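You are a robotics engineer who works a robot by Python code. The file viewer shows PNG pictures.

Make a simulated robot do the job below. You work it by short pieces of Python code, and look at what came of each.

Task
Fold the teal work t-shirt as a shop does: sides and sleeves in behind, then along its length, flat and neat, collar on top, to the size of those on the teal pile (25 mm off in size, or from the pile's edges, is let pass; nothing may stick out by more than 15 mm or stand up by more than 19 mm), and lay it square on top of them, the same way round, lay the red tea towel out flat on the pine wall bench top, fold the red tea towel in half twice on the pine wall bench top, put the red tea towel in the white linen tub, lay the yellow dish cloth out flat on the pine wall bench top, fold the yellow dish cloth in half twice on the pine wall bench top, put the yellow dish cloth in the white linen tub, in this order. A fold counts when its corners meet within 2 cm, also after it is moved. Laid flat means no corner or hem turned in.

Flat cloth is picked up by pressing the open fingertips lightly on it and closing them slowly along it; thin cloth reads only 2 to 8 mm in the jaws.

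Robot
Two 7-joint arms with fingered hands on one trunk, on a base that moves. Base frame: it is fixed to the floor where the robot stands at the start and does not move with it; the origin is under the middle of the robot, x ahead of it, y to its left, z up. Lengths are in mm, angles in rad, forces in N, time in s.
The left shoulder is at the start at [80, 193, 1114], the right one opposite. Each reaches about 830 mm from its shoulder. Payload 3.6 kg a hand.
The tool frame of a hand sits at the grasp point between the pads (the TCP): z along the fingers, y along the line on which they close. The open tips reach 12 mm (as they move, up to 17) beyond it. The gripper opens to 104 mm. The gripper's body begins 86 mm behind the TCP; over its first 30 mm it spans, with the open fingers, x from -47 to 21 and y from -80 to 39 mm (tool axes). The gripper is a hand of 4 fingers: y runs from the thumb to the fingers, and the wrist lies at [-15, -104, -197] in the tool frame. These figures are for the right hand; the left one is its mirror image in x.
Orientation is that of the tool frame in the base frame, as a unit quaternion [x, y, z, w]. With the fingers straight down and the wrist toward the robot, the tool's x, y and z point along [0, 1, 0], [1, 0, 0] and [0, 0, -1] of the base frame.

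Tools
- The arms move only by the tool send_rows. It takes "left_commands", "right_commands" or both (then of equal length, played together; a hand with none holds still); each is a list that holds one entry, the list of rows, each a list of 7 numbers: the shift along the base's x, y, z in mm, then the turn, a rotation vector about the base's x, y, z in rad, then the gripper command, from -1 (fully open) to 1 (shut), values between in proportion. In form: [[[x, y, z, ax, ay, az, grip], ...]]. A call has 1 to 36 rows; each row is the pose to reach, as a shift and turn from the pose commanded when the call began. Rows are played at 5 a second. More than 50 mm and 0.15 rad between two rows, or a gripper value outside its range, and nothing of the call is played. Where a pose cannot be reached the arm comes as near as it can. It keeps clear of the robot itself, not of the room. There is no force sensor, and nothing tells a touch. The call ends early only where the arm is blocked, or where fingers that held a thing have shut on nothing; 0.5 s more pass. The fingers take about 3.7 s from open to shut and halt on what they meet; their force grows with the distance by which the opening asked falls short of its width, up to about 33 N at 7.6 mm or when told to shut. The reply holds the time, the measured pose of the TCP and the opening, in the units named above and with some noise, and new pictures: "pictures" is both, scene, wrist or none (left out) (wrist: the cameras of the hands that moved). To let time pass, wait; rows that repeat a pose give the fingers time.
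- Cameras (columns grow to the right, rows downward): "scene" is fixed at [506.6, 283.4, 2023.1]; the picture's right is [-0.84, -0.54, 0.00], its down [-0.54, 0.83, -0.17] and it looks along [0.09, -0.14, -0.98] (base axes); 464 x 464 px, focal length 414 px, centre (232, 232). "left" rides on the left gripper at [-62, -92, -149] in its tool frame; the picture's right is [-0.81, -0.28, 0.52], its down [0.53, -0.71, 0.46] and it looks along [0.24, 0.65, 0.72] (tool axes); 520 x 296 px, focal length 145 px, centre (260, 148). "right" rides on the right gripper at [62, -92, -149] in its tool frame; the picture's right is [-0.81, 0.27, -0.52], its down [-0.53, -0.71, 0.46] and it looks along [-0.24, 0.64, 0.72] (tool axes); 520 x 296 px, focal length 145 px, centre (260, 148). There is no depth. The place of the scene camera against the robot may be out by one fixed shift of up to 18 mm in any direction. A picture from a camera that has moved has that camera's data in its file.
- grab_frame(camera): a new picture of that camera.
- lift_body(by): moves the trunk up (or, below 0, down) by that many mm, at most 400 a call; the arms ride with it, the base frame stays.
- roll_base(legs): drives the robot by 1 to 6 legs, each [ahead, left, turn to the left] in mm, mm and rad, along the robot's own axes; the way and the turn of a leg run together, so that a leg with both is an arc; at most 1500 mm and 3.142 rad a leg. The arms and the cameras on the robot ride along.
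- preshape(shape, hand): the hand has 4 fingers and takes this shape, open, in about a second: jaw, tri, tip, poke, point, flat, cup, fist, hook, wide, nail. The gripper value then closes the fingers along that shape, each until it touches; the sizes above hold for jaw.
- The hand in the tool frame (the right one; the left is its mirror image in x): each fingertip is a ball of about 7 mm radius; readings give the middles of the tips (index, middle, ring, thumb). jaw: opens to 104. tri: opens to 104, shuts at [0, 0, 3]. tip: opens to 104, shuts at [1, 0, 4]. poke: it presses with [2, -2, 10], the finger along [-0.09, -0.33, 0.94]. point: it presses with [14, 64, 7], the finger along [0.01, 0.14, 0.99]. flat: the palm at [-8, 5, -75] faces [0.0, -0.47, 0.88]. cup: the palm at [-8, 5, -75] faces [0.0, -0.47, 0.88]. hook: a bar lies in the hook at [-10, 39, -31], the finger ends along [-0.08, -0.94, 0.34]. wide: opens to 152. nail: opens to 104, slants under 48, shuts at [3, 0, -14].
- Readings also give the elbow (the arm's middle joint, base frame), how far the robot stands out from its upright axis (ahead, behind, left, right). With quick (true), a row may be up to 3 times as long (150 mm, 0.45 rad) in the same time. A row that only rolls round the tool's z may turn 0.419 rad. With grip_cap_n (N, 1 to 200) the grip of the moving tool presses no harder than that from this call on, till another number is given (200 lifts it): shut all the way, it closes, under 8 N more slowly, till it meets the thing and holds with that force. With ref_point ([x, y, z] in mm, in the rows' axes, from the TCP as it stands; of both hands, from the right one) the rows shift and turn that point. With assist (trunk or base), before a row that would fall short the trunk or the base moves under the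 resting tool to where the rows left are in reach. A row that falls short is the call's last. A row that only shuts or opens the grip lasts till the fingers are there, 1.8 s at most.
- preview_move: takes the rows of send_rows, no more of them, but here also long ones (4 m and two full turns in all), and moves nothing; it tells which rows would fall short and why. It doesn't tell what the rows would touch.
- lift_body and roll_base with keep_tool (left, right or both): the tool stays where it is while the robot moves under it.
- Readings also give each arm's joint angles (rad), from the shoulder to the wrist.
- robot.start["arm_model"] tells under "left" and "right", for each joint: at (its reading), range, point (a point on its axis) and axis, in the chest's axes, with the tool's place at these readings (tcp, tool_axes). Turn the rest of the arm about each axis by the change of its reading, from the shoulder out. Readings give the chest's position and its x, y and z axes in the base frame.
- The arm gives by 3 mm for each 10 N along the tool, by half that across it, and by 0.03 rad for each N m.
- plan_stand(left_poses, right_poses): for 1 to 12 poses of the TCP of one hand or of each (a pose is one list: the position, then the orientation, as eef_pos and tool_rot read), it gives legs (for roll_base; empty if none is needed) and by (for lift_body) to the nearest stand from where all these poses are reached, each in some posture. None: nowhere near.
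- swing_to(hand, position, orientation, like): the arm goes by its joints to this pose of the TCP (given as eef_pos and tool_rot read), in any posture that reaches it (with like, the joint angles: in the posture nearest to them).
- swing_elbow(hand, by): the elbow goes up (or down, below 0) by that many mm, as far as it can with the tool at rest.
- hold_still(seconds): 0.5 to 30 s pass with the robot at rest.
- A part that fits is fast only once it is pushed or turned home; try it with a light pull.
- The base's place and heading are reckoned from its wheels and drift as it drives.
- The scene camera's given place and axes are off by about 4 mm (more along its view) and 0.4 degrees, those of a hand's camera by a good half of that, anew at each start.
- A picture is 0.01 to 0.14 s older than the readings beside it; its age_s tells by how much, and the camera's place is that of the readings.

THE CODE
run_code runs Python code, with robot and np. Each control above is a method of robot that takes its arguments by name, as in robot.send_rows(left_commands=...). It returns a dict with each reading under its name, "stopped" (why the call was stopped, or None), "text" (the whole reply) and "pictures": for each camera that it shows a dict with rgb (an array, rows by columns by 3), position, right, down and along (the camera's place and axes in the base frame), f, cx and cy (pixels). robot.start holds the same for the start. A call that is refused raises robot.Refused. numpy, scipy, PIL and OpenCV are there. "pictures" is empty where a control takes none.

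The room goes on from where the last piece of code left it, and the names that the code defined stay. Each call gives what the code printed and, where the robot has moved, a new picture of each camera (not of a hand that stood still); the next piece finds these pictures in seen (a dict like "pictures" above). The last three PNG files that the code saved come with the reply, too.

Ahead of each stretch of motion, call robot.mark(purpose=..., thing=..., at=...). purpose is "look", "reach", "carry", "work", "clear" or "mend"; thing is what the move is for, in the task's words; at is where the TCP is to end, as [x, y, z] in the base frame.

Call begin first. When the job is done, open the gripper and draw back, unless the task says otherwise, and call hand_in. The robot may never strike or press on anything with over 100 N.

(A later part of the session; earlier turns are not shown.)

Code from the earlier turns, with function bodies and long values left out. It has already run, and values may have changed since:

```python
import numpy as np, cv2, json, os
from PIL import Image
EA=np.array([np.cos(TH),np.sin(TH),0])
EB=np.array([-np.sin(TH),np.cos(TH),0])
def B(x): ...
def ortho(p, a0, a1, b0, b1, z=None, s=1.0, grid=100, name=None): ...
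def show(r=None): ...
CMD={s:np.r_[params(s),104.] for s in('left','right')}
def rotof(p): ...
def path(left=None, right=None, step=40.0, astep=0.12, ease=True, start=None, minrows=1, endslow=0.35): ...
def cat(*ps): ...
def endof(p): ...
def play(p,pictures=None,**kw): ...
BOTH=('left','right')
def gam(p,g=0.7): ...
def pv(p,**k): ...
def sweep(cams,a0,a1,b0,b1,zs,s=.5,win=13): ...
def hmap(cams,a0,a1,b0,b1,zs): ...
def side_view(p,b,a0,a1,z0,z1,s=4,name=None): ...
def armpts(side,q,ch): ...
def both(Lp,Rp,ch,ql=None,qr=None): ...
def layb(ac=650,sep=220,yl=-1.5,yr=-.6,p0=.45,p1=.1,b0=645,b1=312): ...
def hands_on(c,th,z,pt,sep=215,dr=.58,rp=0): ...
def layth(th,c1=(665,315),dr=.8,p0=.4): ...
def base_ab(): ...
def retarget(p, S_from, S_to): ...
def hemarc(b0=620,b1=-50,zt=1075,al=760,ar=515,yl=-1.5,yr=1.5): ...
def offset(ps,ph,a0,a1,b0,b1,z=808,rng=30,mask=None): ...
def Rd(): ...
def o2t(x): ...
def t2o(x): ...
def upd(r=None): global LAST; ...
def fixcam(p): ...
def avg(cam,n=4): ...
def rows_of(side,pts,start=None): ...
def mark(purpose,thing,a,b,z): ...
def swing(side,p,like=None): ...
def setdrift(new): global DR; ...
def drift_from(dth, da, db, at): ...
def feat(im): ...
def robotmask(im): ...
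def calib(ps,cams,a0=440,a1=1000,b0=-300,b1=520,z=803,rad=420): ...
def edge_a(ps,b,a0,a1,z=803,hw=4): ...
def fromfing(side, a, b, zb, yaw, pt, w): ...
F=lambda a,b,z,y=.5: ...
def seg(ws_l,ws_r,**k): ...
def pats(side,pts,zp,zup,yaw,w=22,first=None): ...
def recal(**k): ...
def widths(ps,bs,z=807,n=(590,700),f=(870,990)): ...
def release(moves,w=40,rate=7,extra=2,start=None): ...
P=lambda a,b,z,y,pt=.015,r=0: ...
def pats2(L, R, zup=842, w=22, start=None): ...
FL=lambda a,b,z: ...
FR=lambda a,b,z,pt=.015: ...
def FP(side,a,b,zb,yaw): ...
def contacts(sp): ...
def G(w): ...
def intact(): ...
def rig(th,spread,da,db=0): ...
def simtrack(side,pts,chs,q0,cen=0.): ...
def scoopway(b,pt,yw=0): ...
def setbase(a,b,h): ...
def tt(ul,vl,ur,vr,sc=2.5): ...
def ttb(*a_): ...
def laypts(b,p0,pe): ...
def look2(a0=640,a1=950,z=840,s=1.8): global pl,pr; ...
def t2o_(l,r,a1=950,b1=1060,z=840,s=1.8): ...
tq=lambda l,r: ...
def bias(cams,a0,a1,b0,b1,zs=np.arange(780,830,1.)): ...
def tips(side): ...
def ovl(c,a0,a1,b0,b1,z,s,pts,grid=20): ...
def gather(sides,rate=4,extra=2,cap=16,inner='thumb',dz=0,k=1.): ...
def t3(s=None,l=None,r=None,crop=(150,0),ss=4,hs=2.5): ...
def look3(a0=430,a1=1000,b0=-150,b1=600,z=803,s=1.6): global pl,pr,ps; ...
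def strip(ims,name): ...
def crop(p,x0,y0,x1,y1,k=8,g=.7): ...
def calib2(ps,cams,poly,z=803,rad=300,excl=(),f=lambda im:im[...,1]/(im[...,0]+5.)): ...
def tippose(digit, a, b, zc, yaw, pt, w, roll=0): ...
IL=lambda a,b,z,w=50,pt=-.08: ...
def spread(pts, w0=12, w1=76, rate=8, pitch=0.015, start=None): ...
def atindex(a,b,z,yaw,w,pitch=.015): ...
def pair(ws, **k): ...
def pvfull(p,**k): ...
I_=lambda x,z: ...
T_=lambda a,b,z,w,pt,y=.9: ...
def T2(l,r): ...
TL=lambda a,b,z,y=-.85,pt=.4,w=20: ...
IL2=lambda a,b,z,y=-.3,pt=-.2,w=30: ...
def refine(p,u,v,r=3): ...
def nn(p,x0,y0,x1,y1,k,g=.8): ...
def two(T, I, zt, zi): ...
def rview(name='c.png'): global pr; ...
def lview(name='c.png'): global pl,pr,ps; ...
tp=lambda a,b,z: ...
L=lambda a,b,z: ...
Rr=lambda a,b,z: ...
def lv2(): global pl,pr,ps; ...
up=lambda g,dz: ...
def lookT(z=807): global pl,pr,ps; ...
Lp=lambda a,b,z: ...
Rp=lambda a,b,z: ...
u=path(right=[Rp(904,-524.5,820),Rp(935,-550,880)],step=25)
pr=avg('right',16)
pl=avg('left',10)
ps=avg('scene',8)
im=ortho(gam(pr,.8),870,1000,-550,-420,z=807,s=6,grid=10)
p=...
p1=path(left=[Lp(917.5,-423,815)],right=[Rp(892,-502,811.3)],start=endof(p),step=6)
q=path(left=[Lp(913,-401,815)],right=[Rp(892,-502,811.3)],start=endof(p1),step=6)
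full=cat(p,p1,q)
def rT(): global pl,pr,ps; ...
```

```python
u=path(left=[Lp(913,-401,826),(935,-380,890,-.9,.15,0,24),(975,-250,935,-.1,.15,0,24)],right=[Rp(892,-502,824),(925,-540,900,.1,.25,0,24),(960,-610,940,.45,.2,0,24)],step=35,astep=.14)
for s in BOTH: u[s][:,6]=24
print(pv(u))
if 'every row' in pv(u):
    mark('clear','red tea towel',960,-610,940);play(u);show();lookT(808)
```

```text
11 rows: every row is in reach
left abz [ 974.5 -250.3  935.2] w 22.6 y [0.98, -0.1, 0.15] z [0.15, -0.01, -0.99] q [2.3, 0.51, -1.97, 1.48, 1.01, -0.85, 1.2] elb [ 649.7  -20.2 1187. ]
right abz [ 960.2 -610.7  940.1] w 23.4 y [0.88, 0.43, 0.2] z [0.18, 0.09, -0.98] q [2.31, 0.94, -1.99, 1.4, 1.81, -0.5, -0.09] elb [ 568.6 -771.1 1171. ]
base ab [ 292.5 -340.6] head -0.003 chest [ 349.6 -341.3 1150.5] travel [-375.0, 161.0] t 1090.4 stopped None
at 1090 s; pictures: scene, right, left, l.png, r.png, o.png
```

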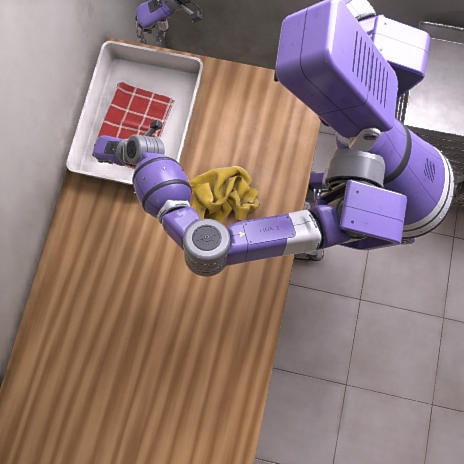

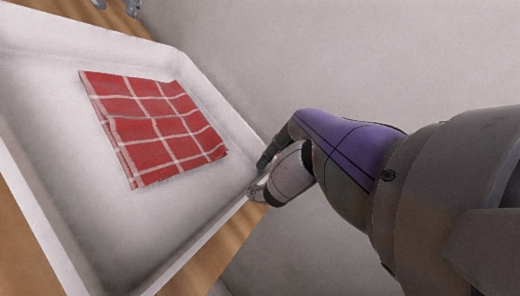

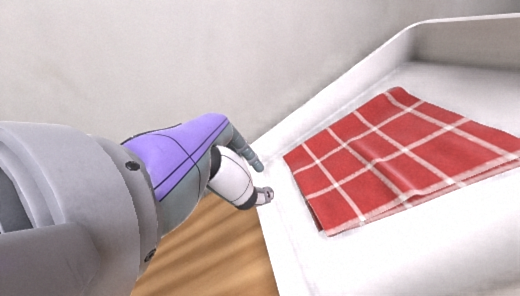

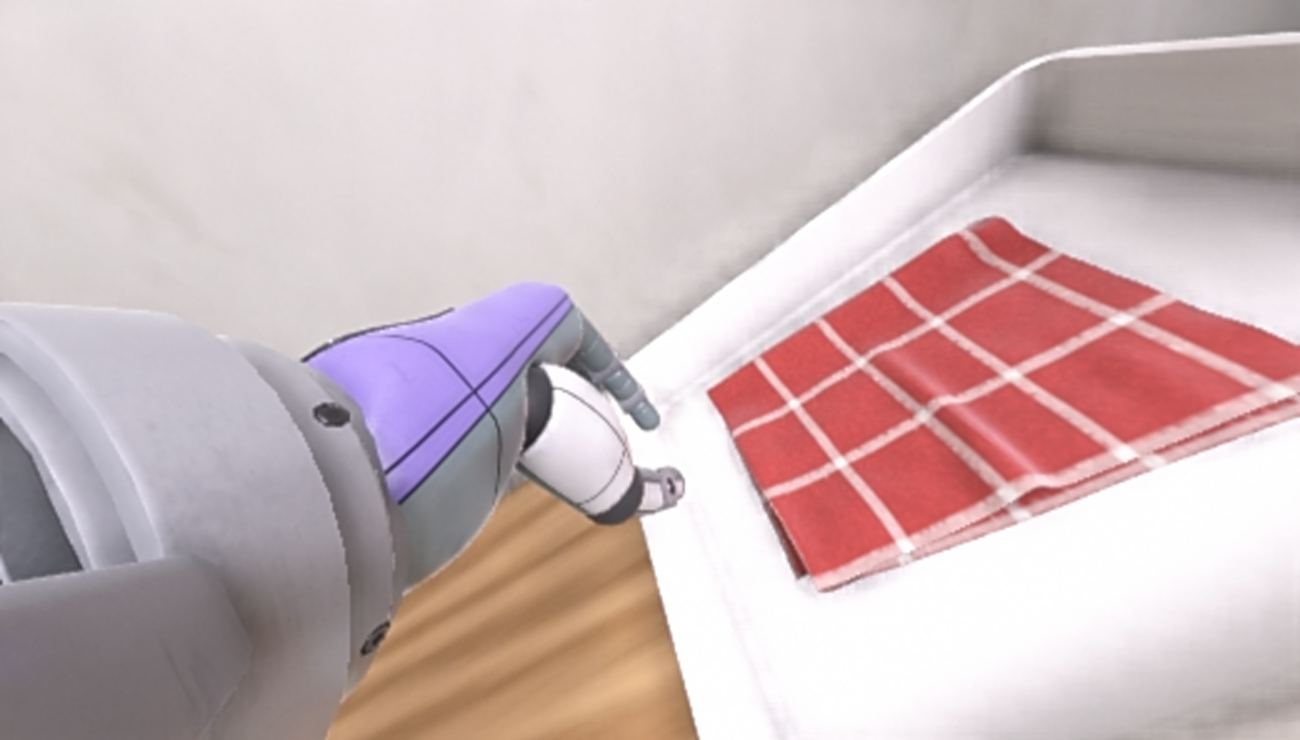

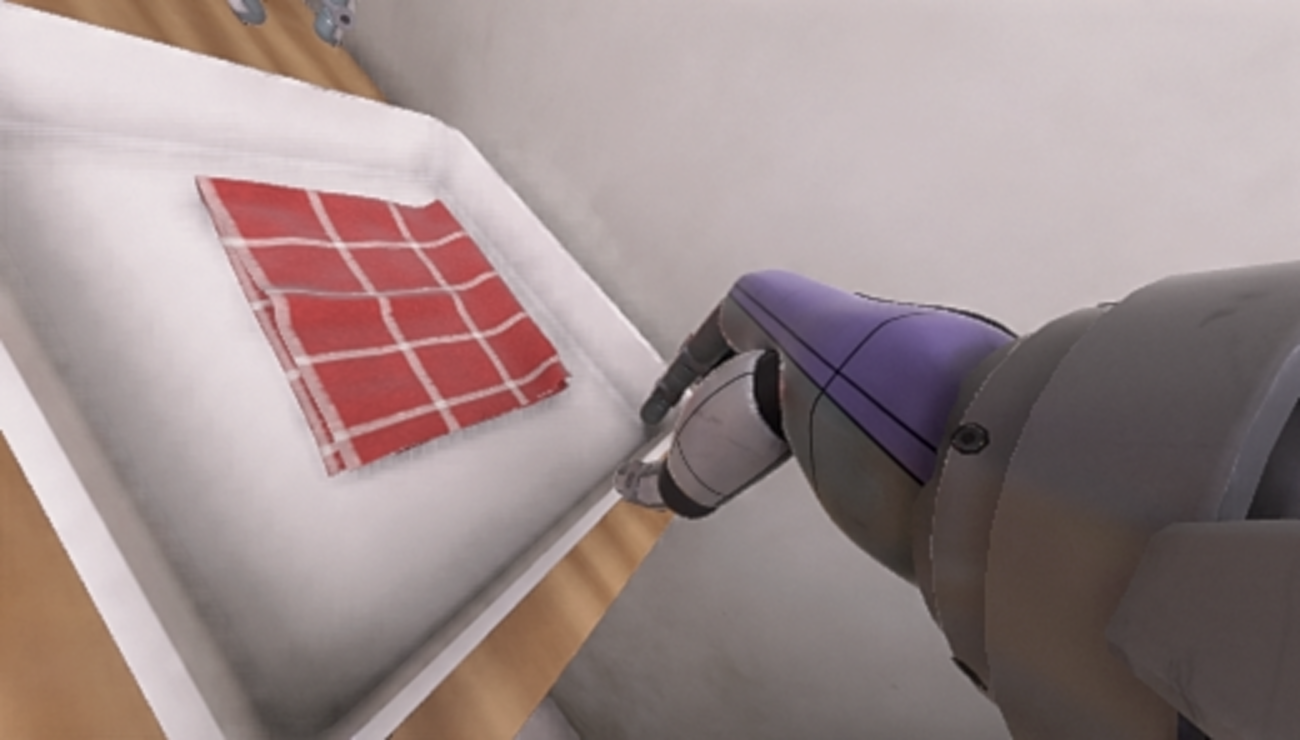

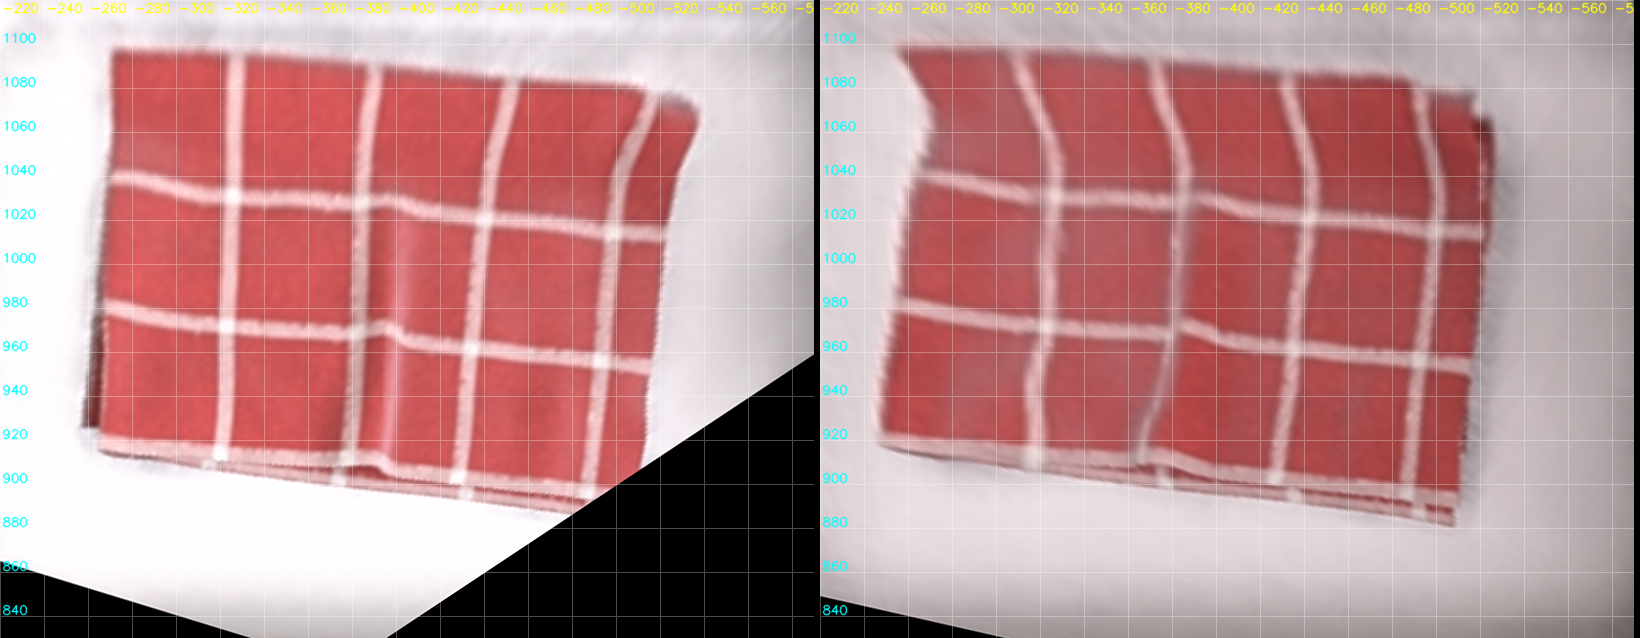

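```python
pr=avg('right',30)
Image.fromarray(nn(pr,120,135,240,200,13,g=.7)).save('c.png')
ortho(gam(pr,.7),870,1100,-545,-470,z=807,s=5,grid=10,name='d.png')
print(B(pr['position']))
for k,l,r in (('m2l1',(1122,318),(441,404)),('m3l1',(1023,272),(511,385)),('m3l2',(937,321),(477,336)),('m2l2',(1013,375),(404,346))):
    print(k,T2(refine(pl,l[0]/2.5,l[1]/2.5),refine(pr,r[0]/2.5,r[1]/2.5)))
for k,l,r in (('l1 crest',(963,233),(556,358)),('l2 crest',(887,277),(524,314)),('l3 crest',(818,319),(494,273)),('l4 crest',(756,357),(464,232)),('Lend',(707,390),(438,199))): print(k,T2((l[0]/2.5,l[1]/2.5),(r[0]/2.5,r[1]/2.5)))
```

```text
[ 824.7 -608.7 1067.4]
m2l1 ([955.6, -492.4, 808.6], [0.1, 0.1])
m3l1 ([1014.9, -499.5, 807.3], [0.4, 0.4])
m3l2 ([1021.5, -441.5, 806.6], [0.3, 0.3])
m2l2 ([961.7, -434.9, 807.3], [0.1, 0.1])
l1 crest ([1059.3, -500.5, 826.1], [0.2, 0.2])
l2 crest ([1066.6, -443.7, 825.6], [0.7, 0.7])
l3 crest ([1074.7, -385.6, 823.3], [1.0, 1.0])
l4 crest ([1079.7, -326.4, 824.2], [1.2, 1.2])
Lend ([1083.3, -274.2, 823.1], [1.1, 1.1])
at 1090 s; pictures: c.png, d.png
```

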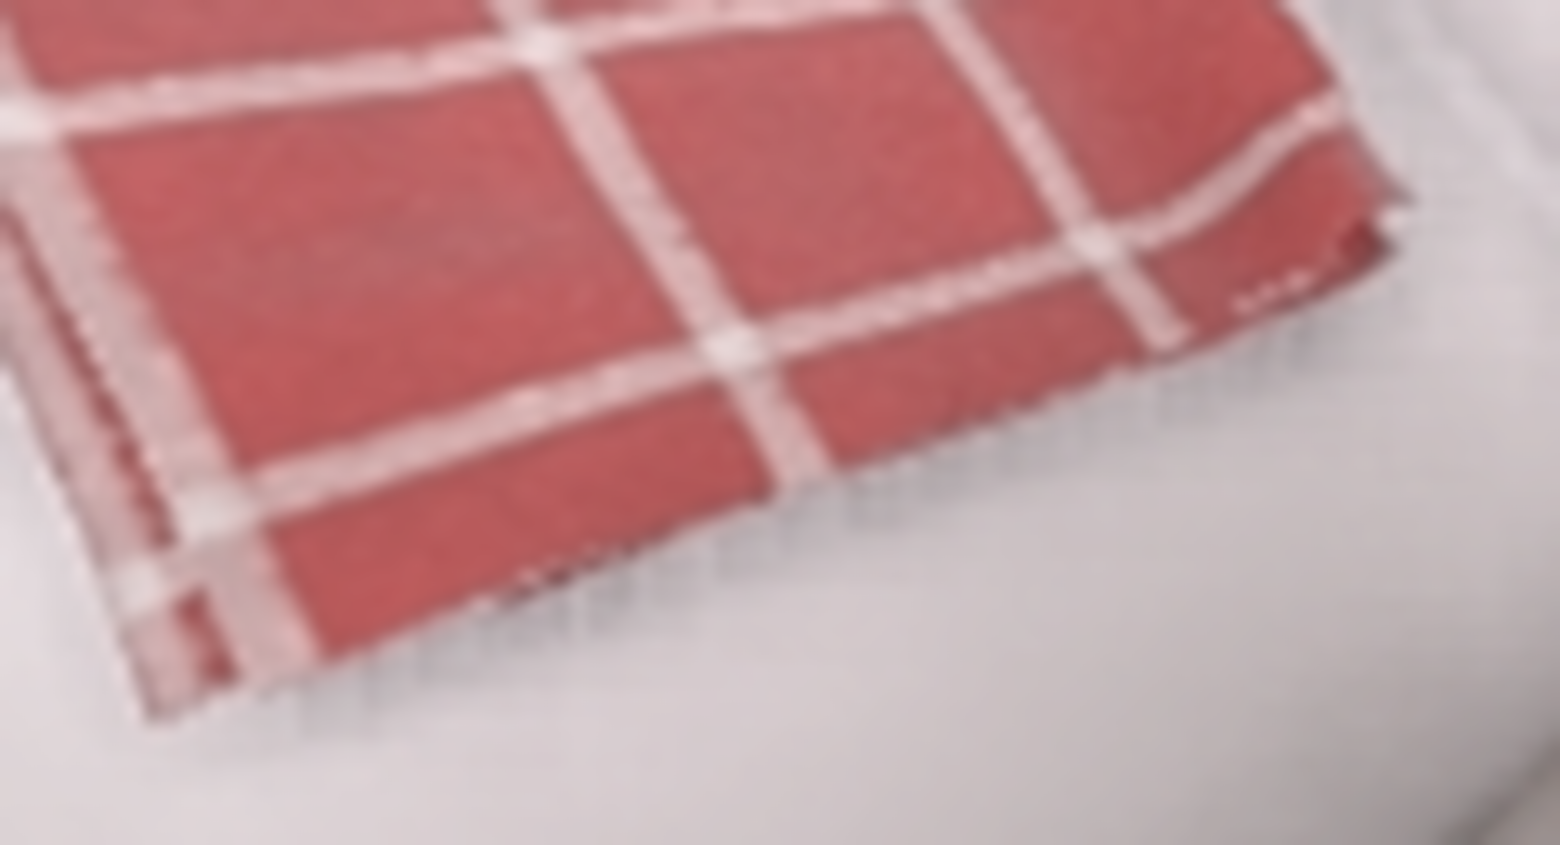

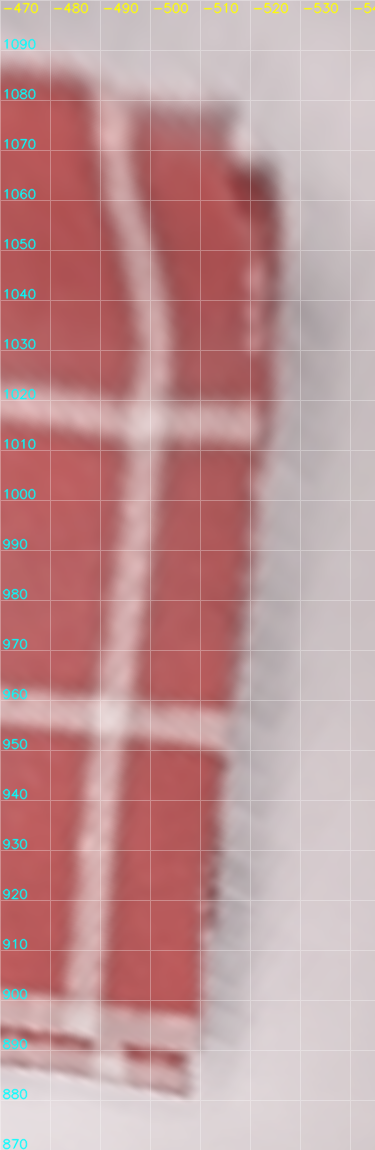

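```python
Rq=lambda a,b,z: tippose('thumb',a,b,z,-.2,.35,24)
p=path(left=[(935,-390,900,-.85,.15,0,24),Lp(890,-466,838),Lp(889.5,-470,821)],right=[(945,-580,925,.1,.25,0,24),Rq(925,-555,885)],step=35,astep=.14)
p1=path(left=[Lp(889.5,-470,811.8)],right=[Rq(925,-555,885)],start=endof(p),step=6)
q=path(left=[Lp(892,-450,811.8)],right=[Rq(925,-555,885)],start=endof(p1),step=6)
full=cat(p,p1,q)
for s in BOTH: full[s][:,6]=24
print(pv(full))
def rT():
    global pl,pr,ps
    pr=avg('right',20);pl=avg('left',10);ps=avg('scene',8)
    strip([ortho(gam(pr,.8),870,1000,-540,-420,z=807,s=6,grid=10),nn(pr,140,140,260,250,7)],'c.png')
    ortho(gam(ps,1.),850,1130,-580,-220,z=809,s=3,grid=20,name='o.png');print(B(pr['position']))
if 'every row' in pv(full):
    mark('mend','red tea towel',*Lp(892,-450,811.8)[:3]);play(full);show();print(tips('left'),tips('right'));rT()
```

```text
Traceback (most recent call last):
  File "code422", line 2, in <module>
    p=path(left=[(935,-390,900,-.85,.15,0,24),Lp(890,-466,838),Lp(889.5,-470,821)],right=[(945,-580,925,.1,.25,0,24),Rq(925,-555,885)],step=35,astep=.14)
  File "code10", line 34, in path
    seg=np.max([cost(np.diff(p,axis=0)) for p in way.values()],axis=0)+1e-3
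        ~~~~~~^^^^^^^^^^^^^^^^^^^^^^^^^^^^^^^^^^^^^^^^^^^^^^^^^^^^^^^^
ValueError: setting an array element with a sequence. The requested array has an inhomogeneous shape after 1 dimensions. The detected shape was (2,) + inhomogeneous part.
at 1090 s; pictures: none, as the robot has not moved
```

```python
p=path(left=[(935,-390,900,-.85,.15,0,24),Lp(890,-466,838),Lp(889.5,-470,821)],right=[(945,-585,930,.1,.25,0,24),Rq(925,-558,892),Rq(925,-555,885)],step=35,astep=.14)
p1=path(left=[Lp(889.5,-470,811.8)],right=[Rq(925,-555,885)],start=endof(p),step=6)
q=path(left=[Lp(892,-450,811.8)],right=[Rq(925,-555,885)],start=endof(p1),step=6)
full=cat(p,p1,q)
for s in BOTH: full[s][:,6]=24
print(pv(full))
def rT():
    global pl,pr,ps
    pr=avg('right',20);pl=avg('left',10);ps=avg('scene',8)
    strip([ortho(gam(pr,.8),870,1000,-540,-420,z=807,s=6,grid=10),nn(pr,140,140,260,250,7)],'c.png')
    ortho(gam(ps,1.),850,1130,-580,-220,z=809,s=3,grid=20,name='o.png');print(B(pr['position']))
if 'every row' in pv(full):
    mark('mend','red tea towel',*Lp(892,-450,811.8)[:3]);play(full);show();print(tips('left'),tips('right'));rT()
```

```text
20 rows: every row is in reach
left abz [ 901.4 -466.6  823.3] w 20.0 y [0.51, -0.8, 0.3] z [0.16, -0.25, -0.95] q [1.99, 0.22, -1.96, 1.26, 1.36, -0.21, 0.27] elb [ 675.  -109.5 1098. ]
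right abz [ 941.8 -559.   894.4] w 23.4 y [0.92, -0.18, 0.34] z [0.34, -0.07, -0.94] q [2.14, 0.82, -1.95, 1.78, 0.43, -1.04, 1.66] elb [ 597.  -745.4 1142. ]
base ab [ 292.5 -340.6] head -0.003 chest [ 348.9 -341.2 1152.2] travel [-375.0, 161.0] t 1094.9 stopped None
[[910.7, -482.0, 824.3], [891.6, -451.6, 814.3]] [[960.3, -563.1, 896.6], [924.8, -555.9, 884.0]]
[ 818.6 -472.4 1002.5]
at 1095 s; pictures: scene, right, left, c.png, o.png
```

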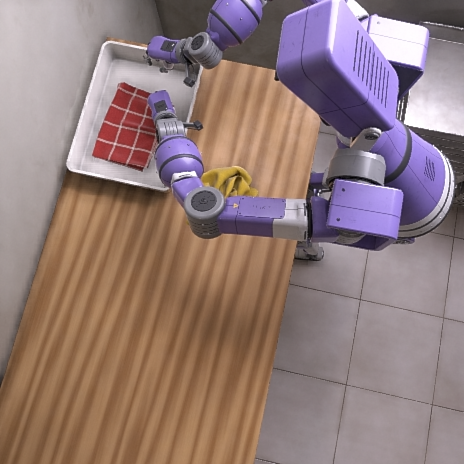

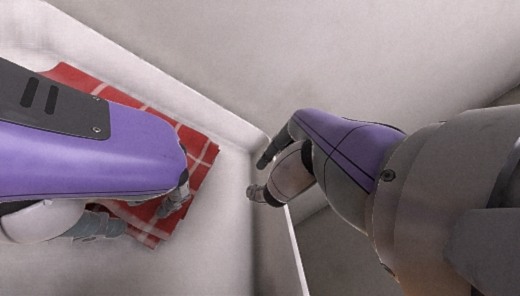

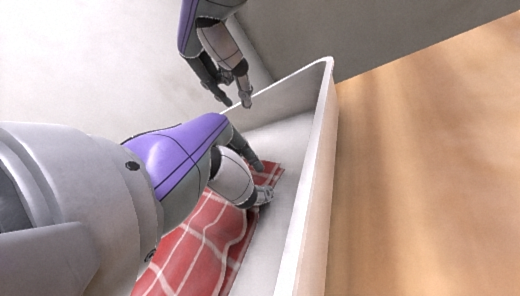

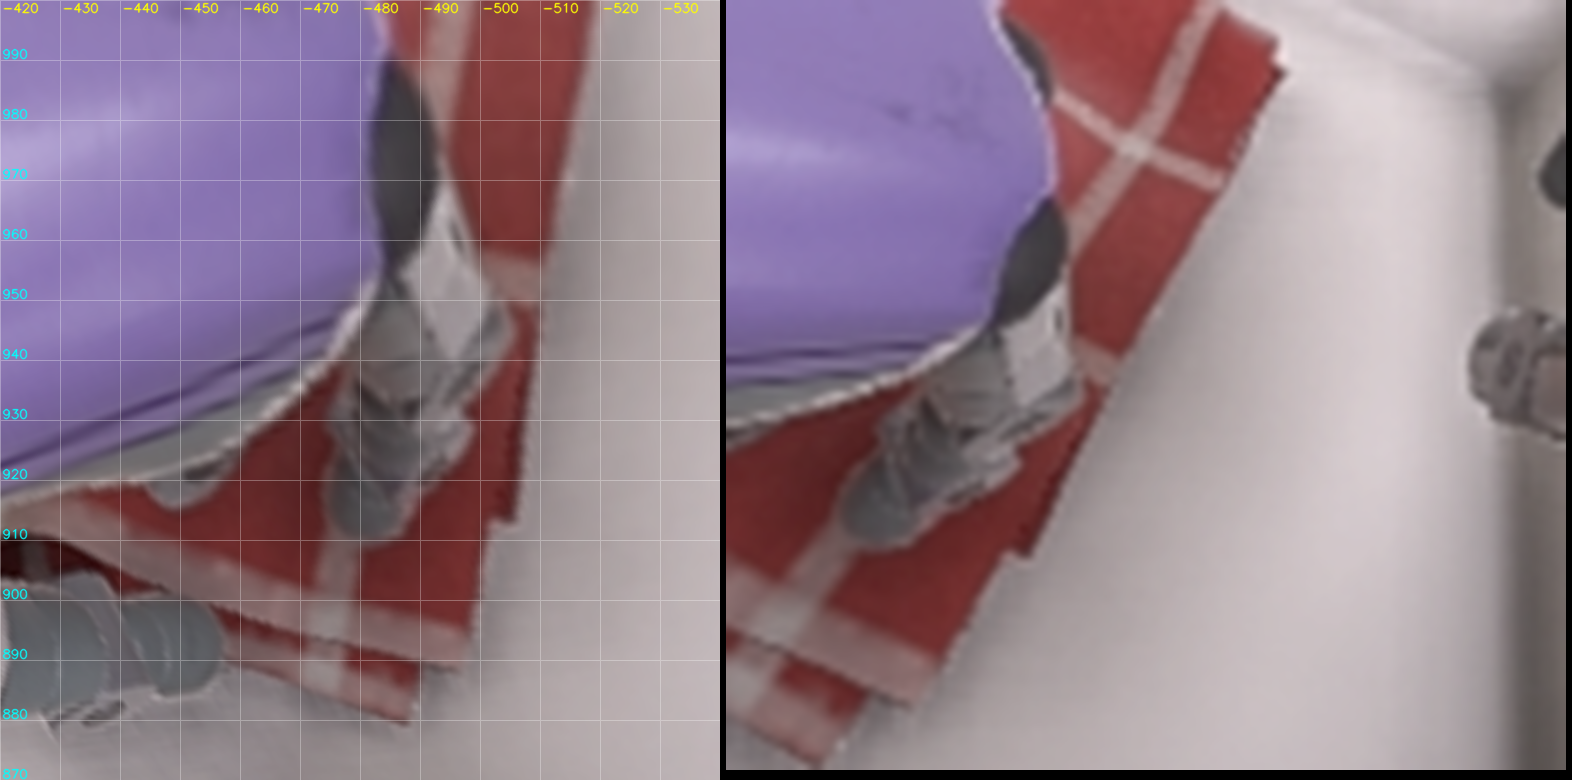

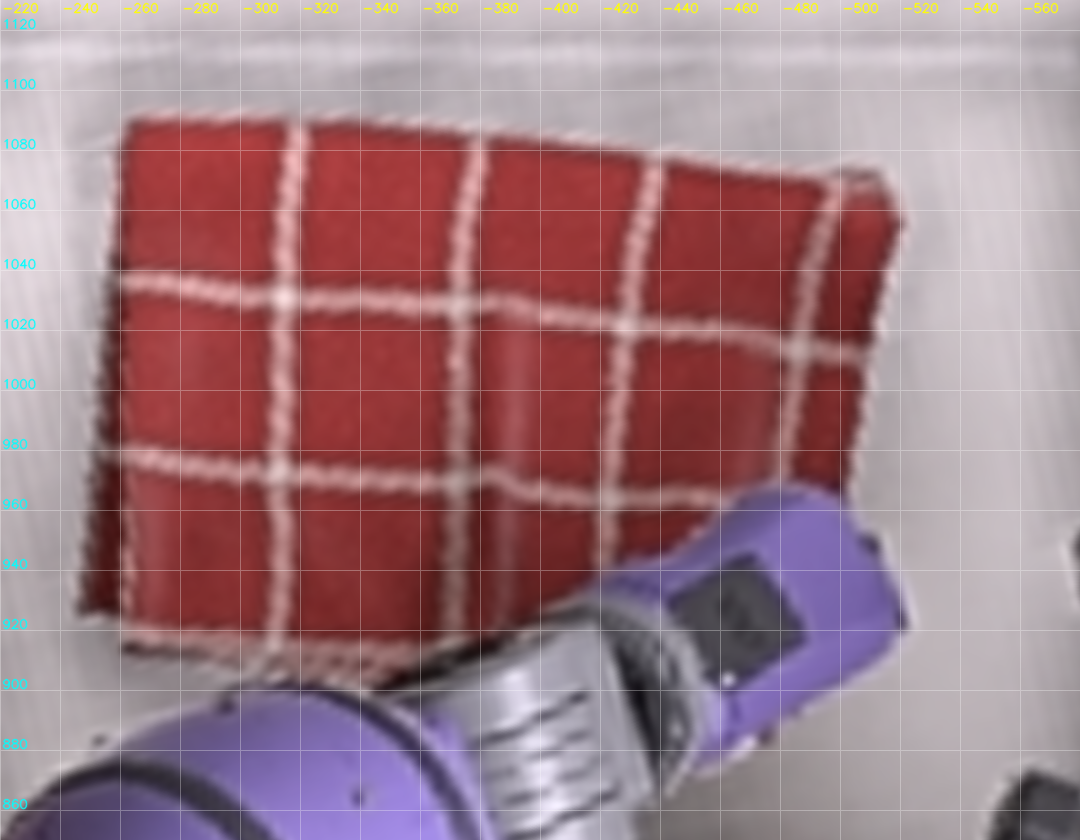

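```python
q=path(left=[Lp(895,-433,811.8)],right=[tippose('thumb',925,-590,895,.2,.3,24)],step=7,astep=.1)
for s in BOTH: q[s][:,6]=24
print(pv(q))
if 'every row' in pv(q):
    mark('mend','red tea towel',*Lp(895,-433,811.8)[:3]);play(q);show();print(tips('left'),tips('right'));rT()
    Image.fromarray(nn(pr,130,140,240,230,11,g=.65)).save('d.png')
```

```text
6 rows: every row is in reach
left abz [ 904.3 -449.4  823.4] w 22.6 y [0.51, -0.8, 0.3] z [0.16, -0.25, -0.95] q [2.0, 0.26, -1.97, 1.27, 1.45, -0.2, 0.17] elb [ 673.9  -97.9 1100. ]
right abz [ 942.4 -586.8  904.3] w 23.4 y [0.93, 0.19, 0.3] z [0.3, 0.06, -0.95] q [2.29, 0.97, -2.1, 1.69, 0.7, -0.48, 1.18] elb [ 561.8 -777.6 1166. ]
base ab [ 292.5 -340.6] head -0.003 chest [ 348.8 -341.2 1152.1] travel [-375.0, 161.0] t 1096.6 stopped None
[[913.6, -464.8, 824.4], [894.6, -434.6, 814.9]] [[961.2, -583.5, 905.7], [925.1, -590.6, 894.7]]
[ 799.6 -553.1 1018.1]
at 1097 s; pictures: scene, right, left, c.png, o.png, d.png
```

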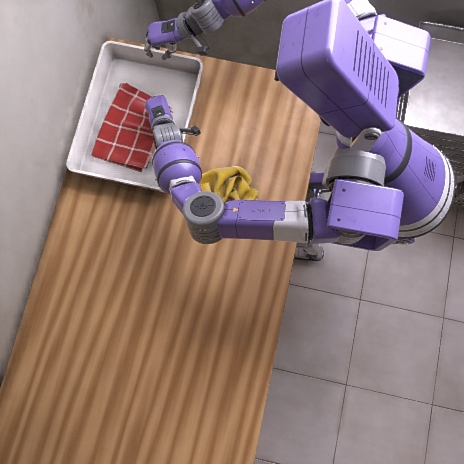

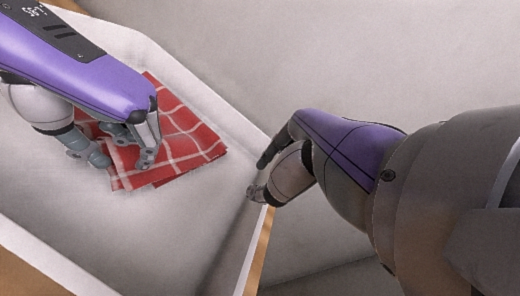

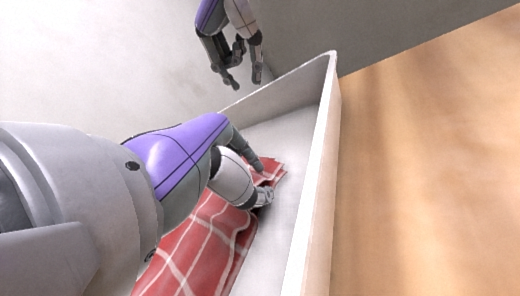

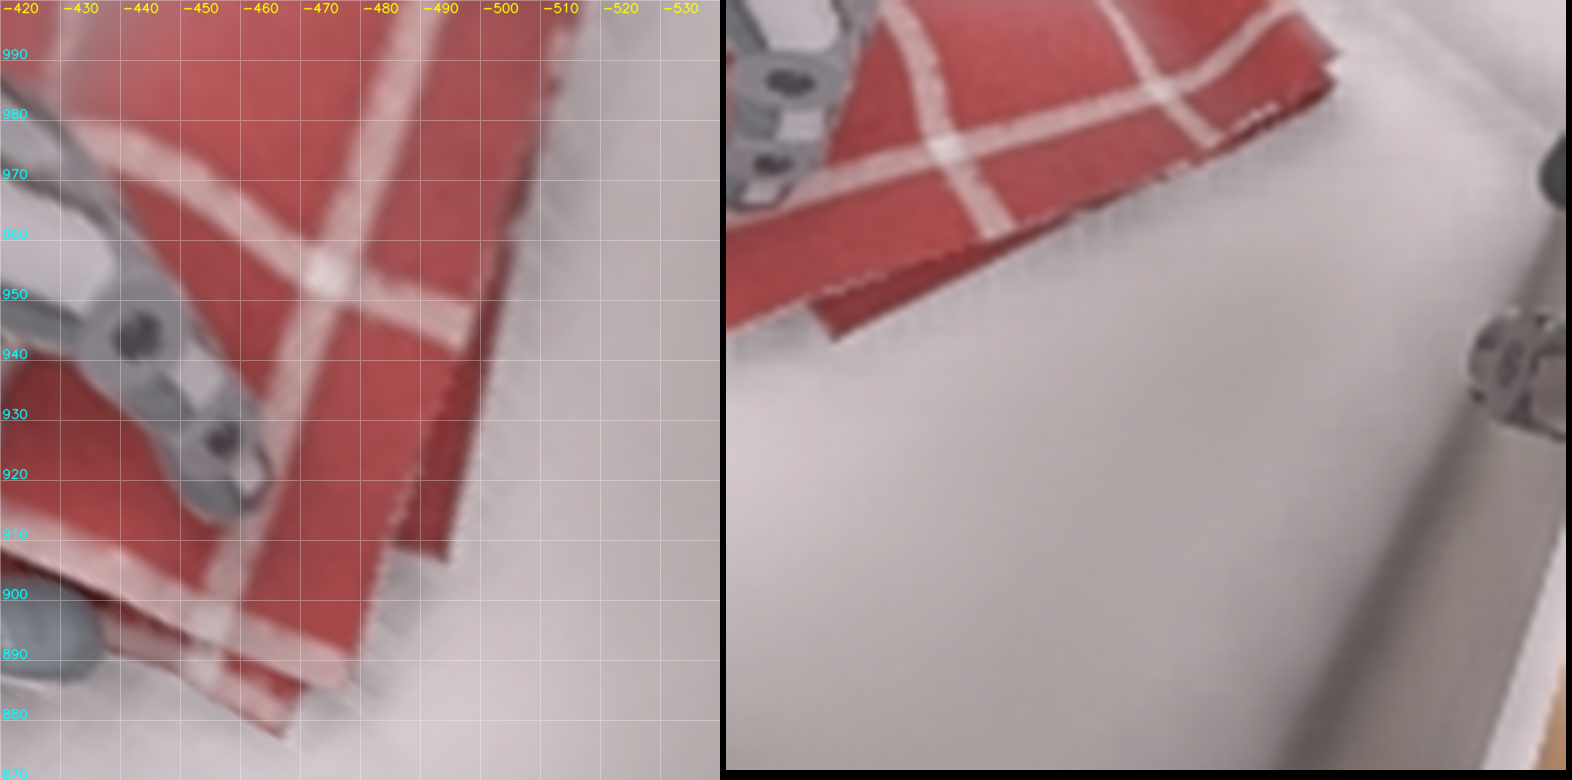

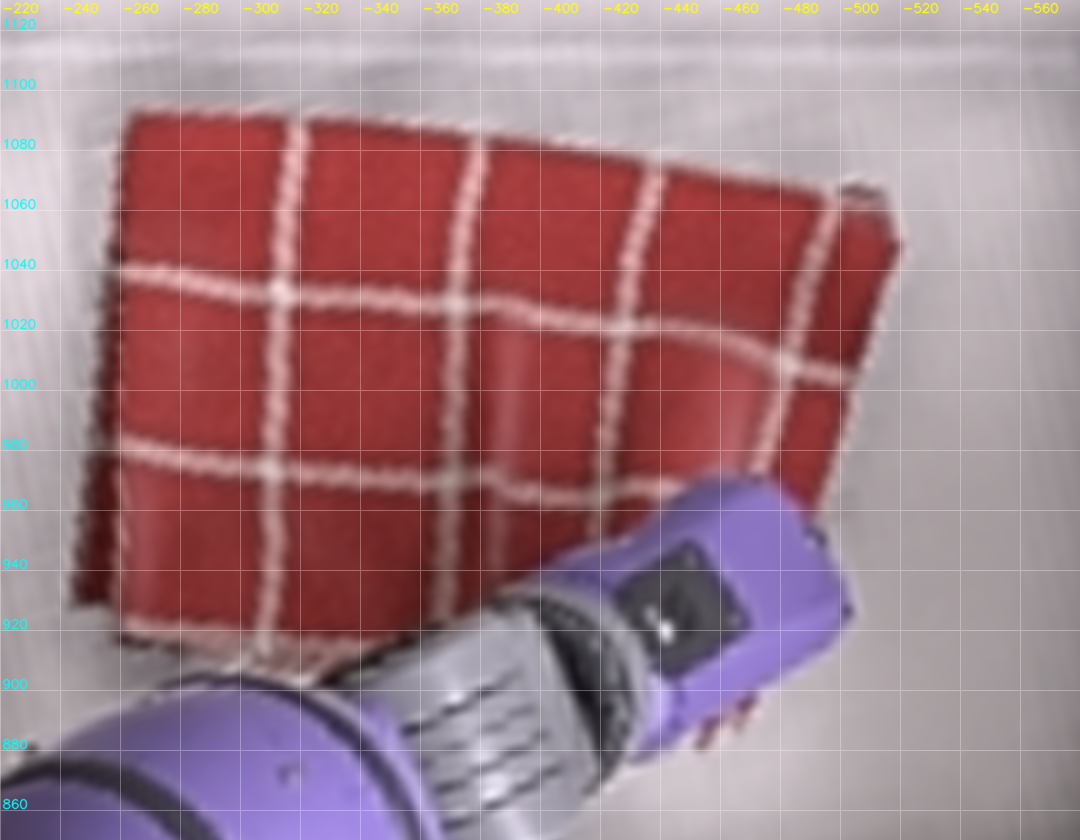

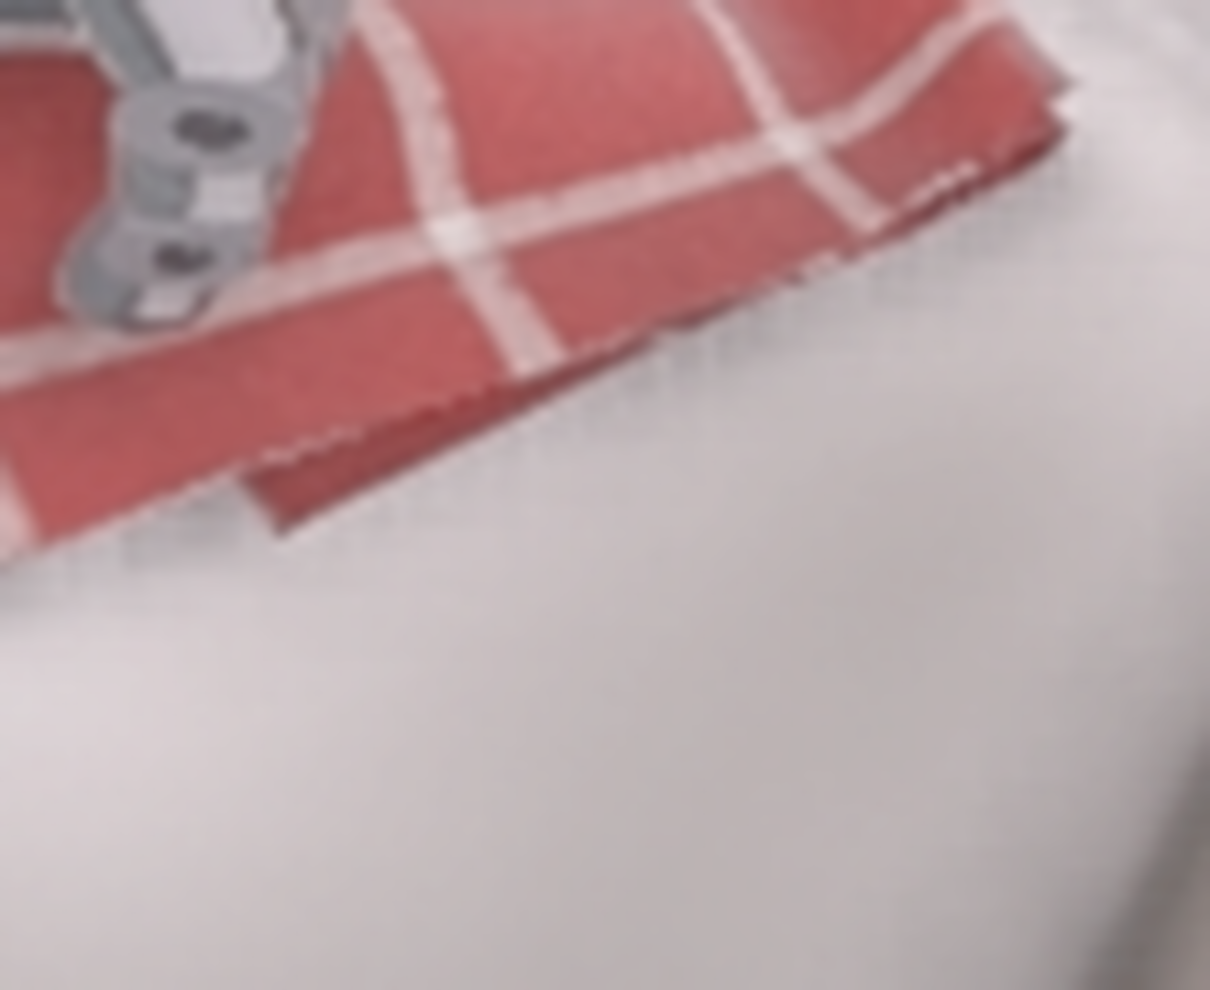

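```python
for ro in (.2,-.2):
    z=rotof(np.array([0,0,0,-.25,.38,ro,24.])).apply([0,0,-100]);print(ro,np.round([z@EA,z@EB,z[2]],1))
ro=[r for r in (.18,-.18) if rotof(np.array([0,0,0,0,.38,r,24.])).apply([0,0,-100])@EB<0][0]
Rq=lambda a,b,z: tippose('thumb',a,b,z,-.25,.38,24,roll=ro)
Ls=lambda a,b,z: tippose('thumb',a,b,z,-1.0,.42,24)
pa=path(right=[tippose('thumb',920,-530,870,-.1,.35,24,roll=ro),Rq(913.5,-497,828),Rq(913,-493,818),Rq(913,-493,810.3)],step=25)
st={**{s:CMD[s] for s in BOTH},**endof(pa)}
pb=path(left=[Lp(895,-433,826),Ls(915,-425,852),Ls(962,-450,850),Ls(970,-483,830),Ls(970,-483,815.8)],start=st,step=25)
pc=path(left=[Ls(997,-490,815.8)],start=endof(pb),step=6)
n1,n2=len(pa['right']),len(pb['left'])+len(pc['left'])
full={'left':np.vstack([np.tile(CMD['left'],(n1,1)),pb['left'],pc['left']]),'right':np.vstack([pa['right'],np.tile(pa['right'][-1],(n2,1))])}
for s in BOTH: full[s][:,6]=24
print(n1,pv(full))
```

```text
0.2 [-40.1 -10.3  91. ]
-0.2 [-30.3  28.2  91. ]
8 24 rows: left hand would fall short: row 21, 22, 23, 24 (row 21: the arm is stretched; short by 4.0 mm and 0.0 rad; the last pose is in reach with the trunk moved by -50.0 mm; with assist the robot looks for a place from which the rows are
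at 1097 s; pictures: scene
```

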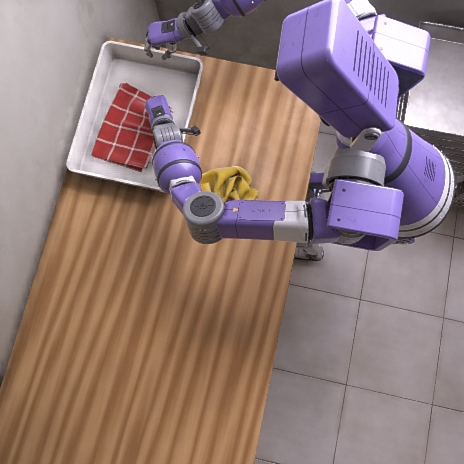

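```python
Ls=lambda a,b,z: tippose('thumb',a,b,z,-.85,.48,24)
pb=path(left=[Lp(895,-433,826),Ls(915,-425,852),Ls(958,-450,850),Ls(965,-480,830),Ls(965,-480,815.8)],start=st,step=25)
pc=path(left=[Ls(994,-488,815.8)],start=endof(pb),step=6)
n2=len(pb['left'])+len(pc['left'])
full={'left':np.vstack([np.tile(CMD['left'],(n1,1)),pb['left'],pc['left']]),'right':np.vstack([pa['right'],np.tile(pa['right'][-1],(n2,1))])}
for s in BOTH: full[s][:,6]=24
print(pv(full))
if 'every row' in pv(full):
    pa['right'][:,6]=24;pb['left'][:,6]=24
    mark('mend','red tea towel',*Rq(913,-493,810.3)[:3]);play(pa);print(tips('right'))
    pc=path(left=[Ls(983,-485,815.8)],start=endof(pb),step=6);pc['left'][:,6]=24
    mark('mend','red tea towel',*Ls(983,-485,815.8)[:3]);play(cat(pb,pc));show();print(tips('left'),tips('right'))
    pr=avg('right',16);pl=avg('left',16);ps=avg('scene',8)
    strip([ortho(gam(pr,.8),865,1000,-540,-400,z=808,s=5,grid=10),ortho(gam(pl,.8),865,1000,-540,-400,z=808,s=5,grid=10)],'c.png')
    ortho(gam(ps,1.),850,1130,-580,-220,z=809,s=3,grid=20,name='o.png')
```

```text
24 rows: every row is in reach
[[947.1, -501.9, 825.4], [913.5, -493.2, 813.7]]
left abz [ 992.5 -498.   829.9] w 21.6 y [0.58, -0.67, 0.46] z [0.3, -0.35, -0.89] q [1.99, -0.11, -2.34, 0.69, 1.11, 0.17, 0.95] elb [ 670.6 -205.5 1090. ]
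right abz [ 929.7 -497.9  823.7] w 24.2 y [0.9, -0.23, 0.38] z [0.41, 0.08, -0.91] q [1.86, 0.74, -1.84, 1.75, 0.13, -1.04, 1.93] elb [ 605.5 -724.9 1076. ]
base ab [ 292.5 -340.6] head -0.003 chest [ 348.5 -341.1 1151.8] travel [-375.0, 161.0] t 1102.0 stopped None
[[1003.7, -511.5, 834.1], [981.8, -486.3, 818.4]] [[948.1, -502.1, 826.7], [912.7, -492.8, 813.2]]
at 1102 s; pictures: scene, right, left, c.png, o.png
```

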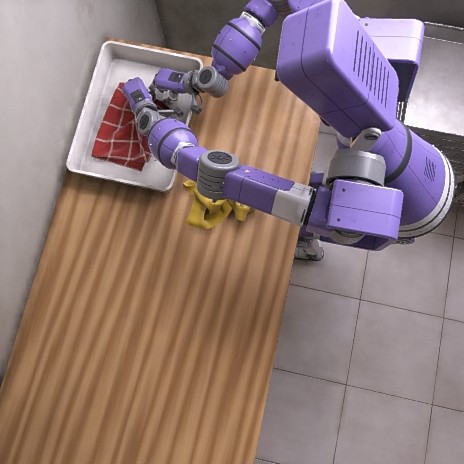

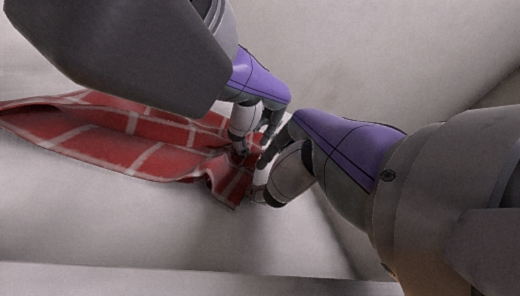

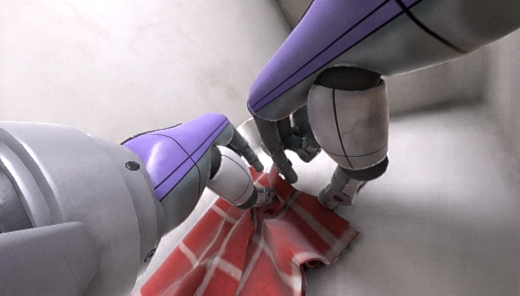

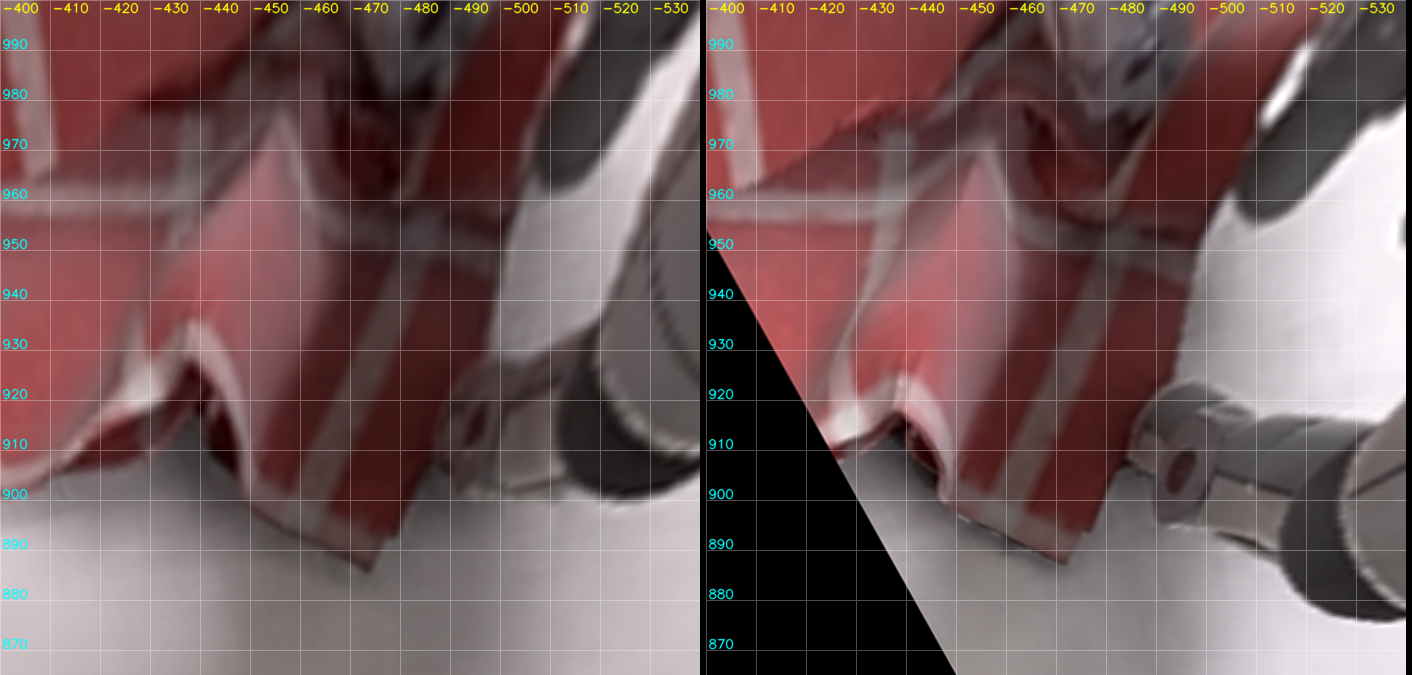

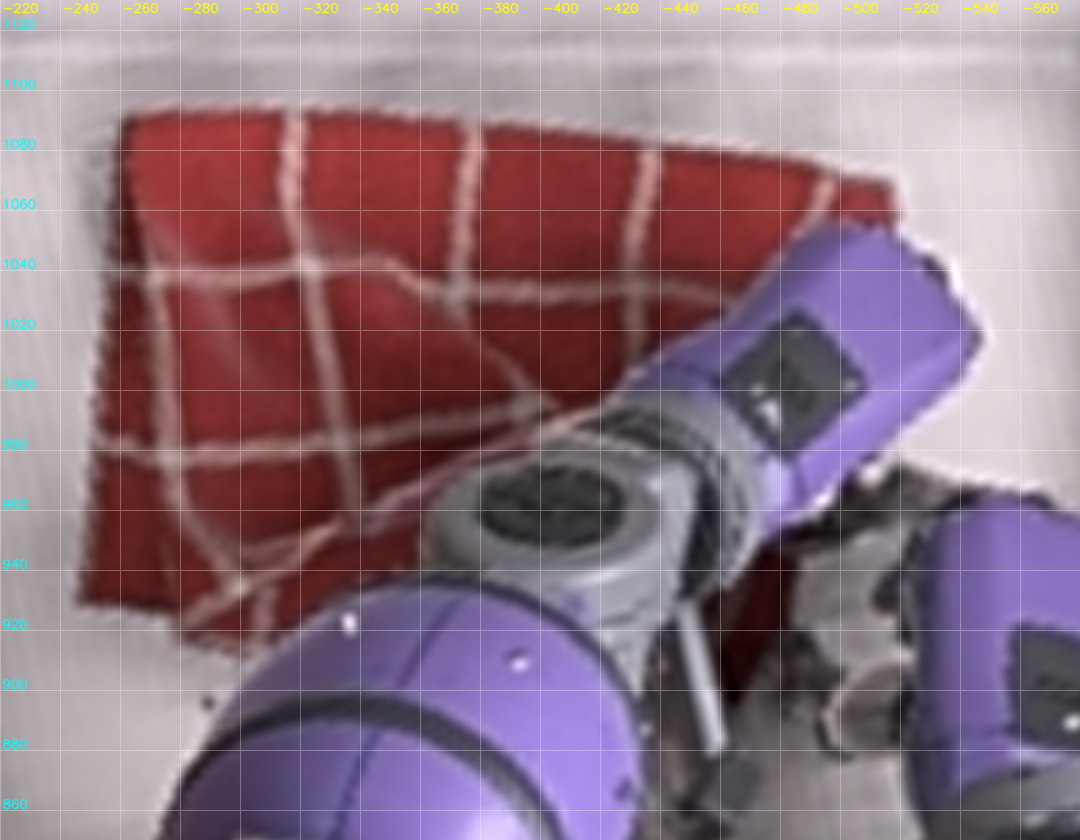

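```python
Image.fromarray(nn(pl,130,100,400,296,5,g=.6)).save('c.png');Image.fromarray(nn(pr,0,60,320,230,4,g=.6)).save('d.png')
```

```text
at 1102 s; pictures: c.png, d.png
```

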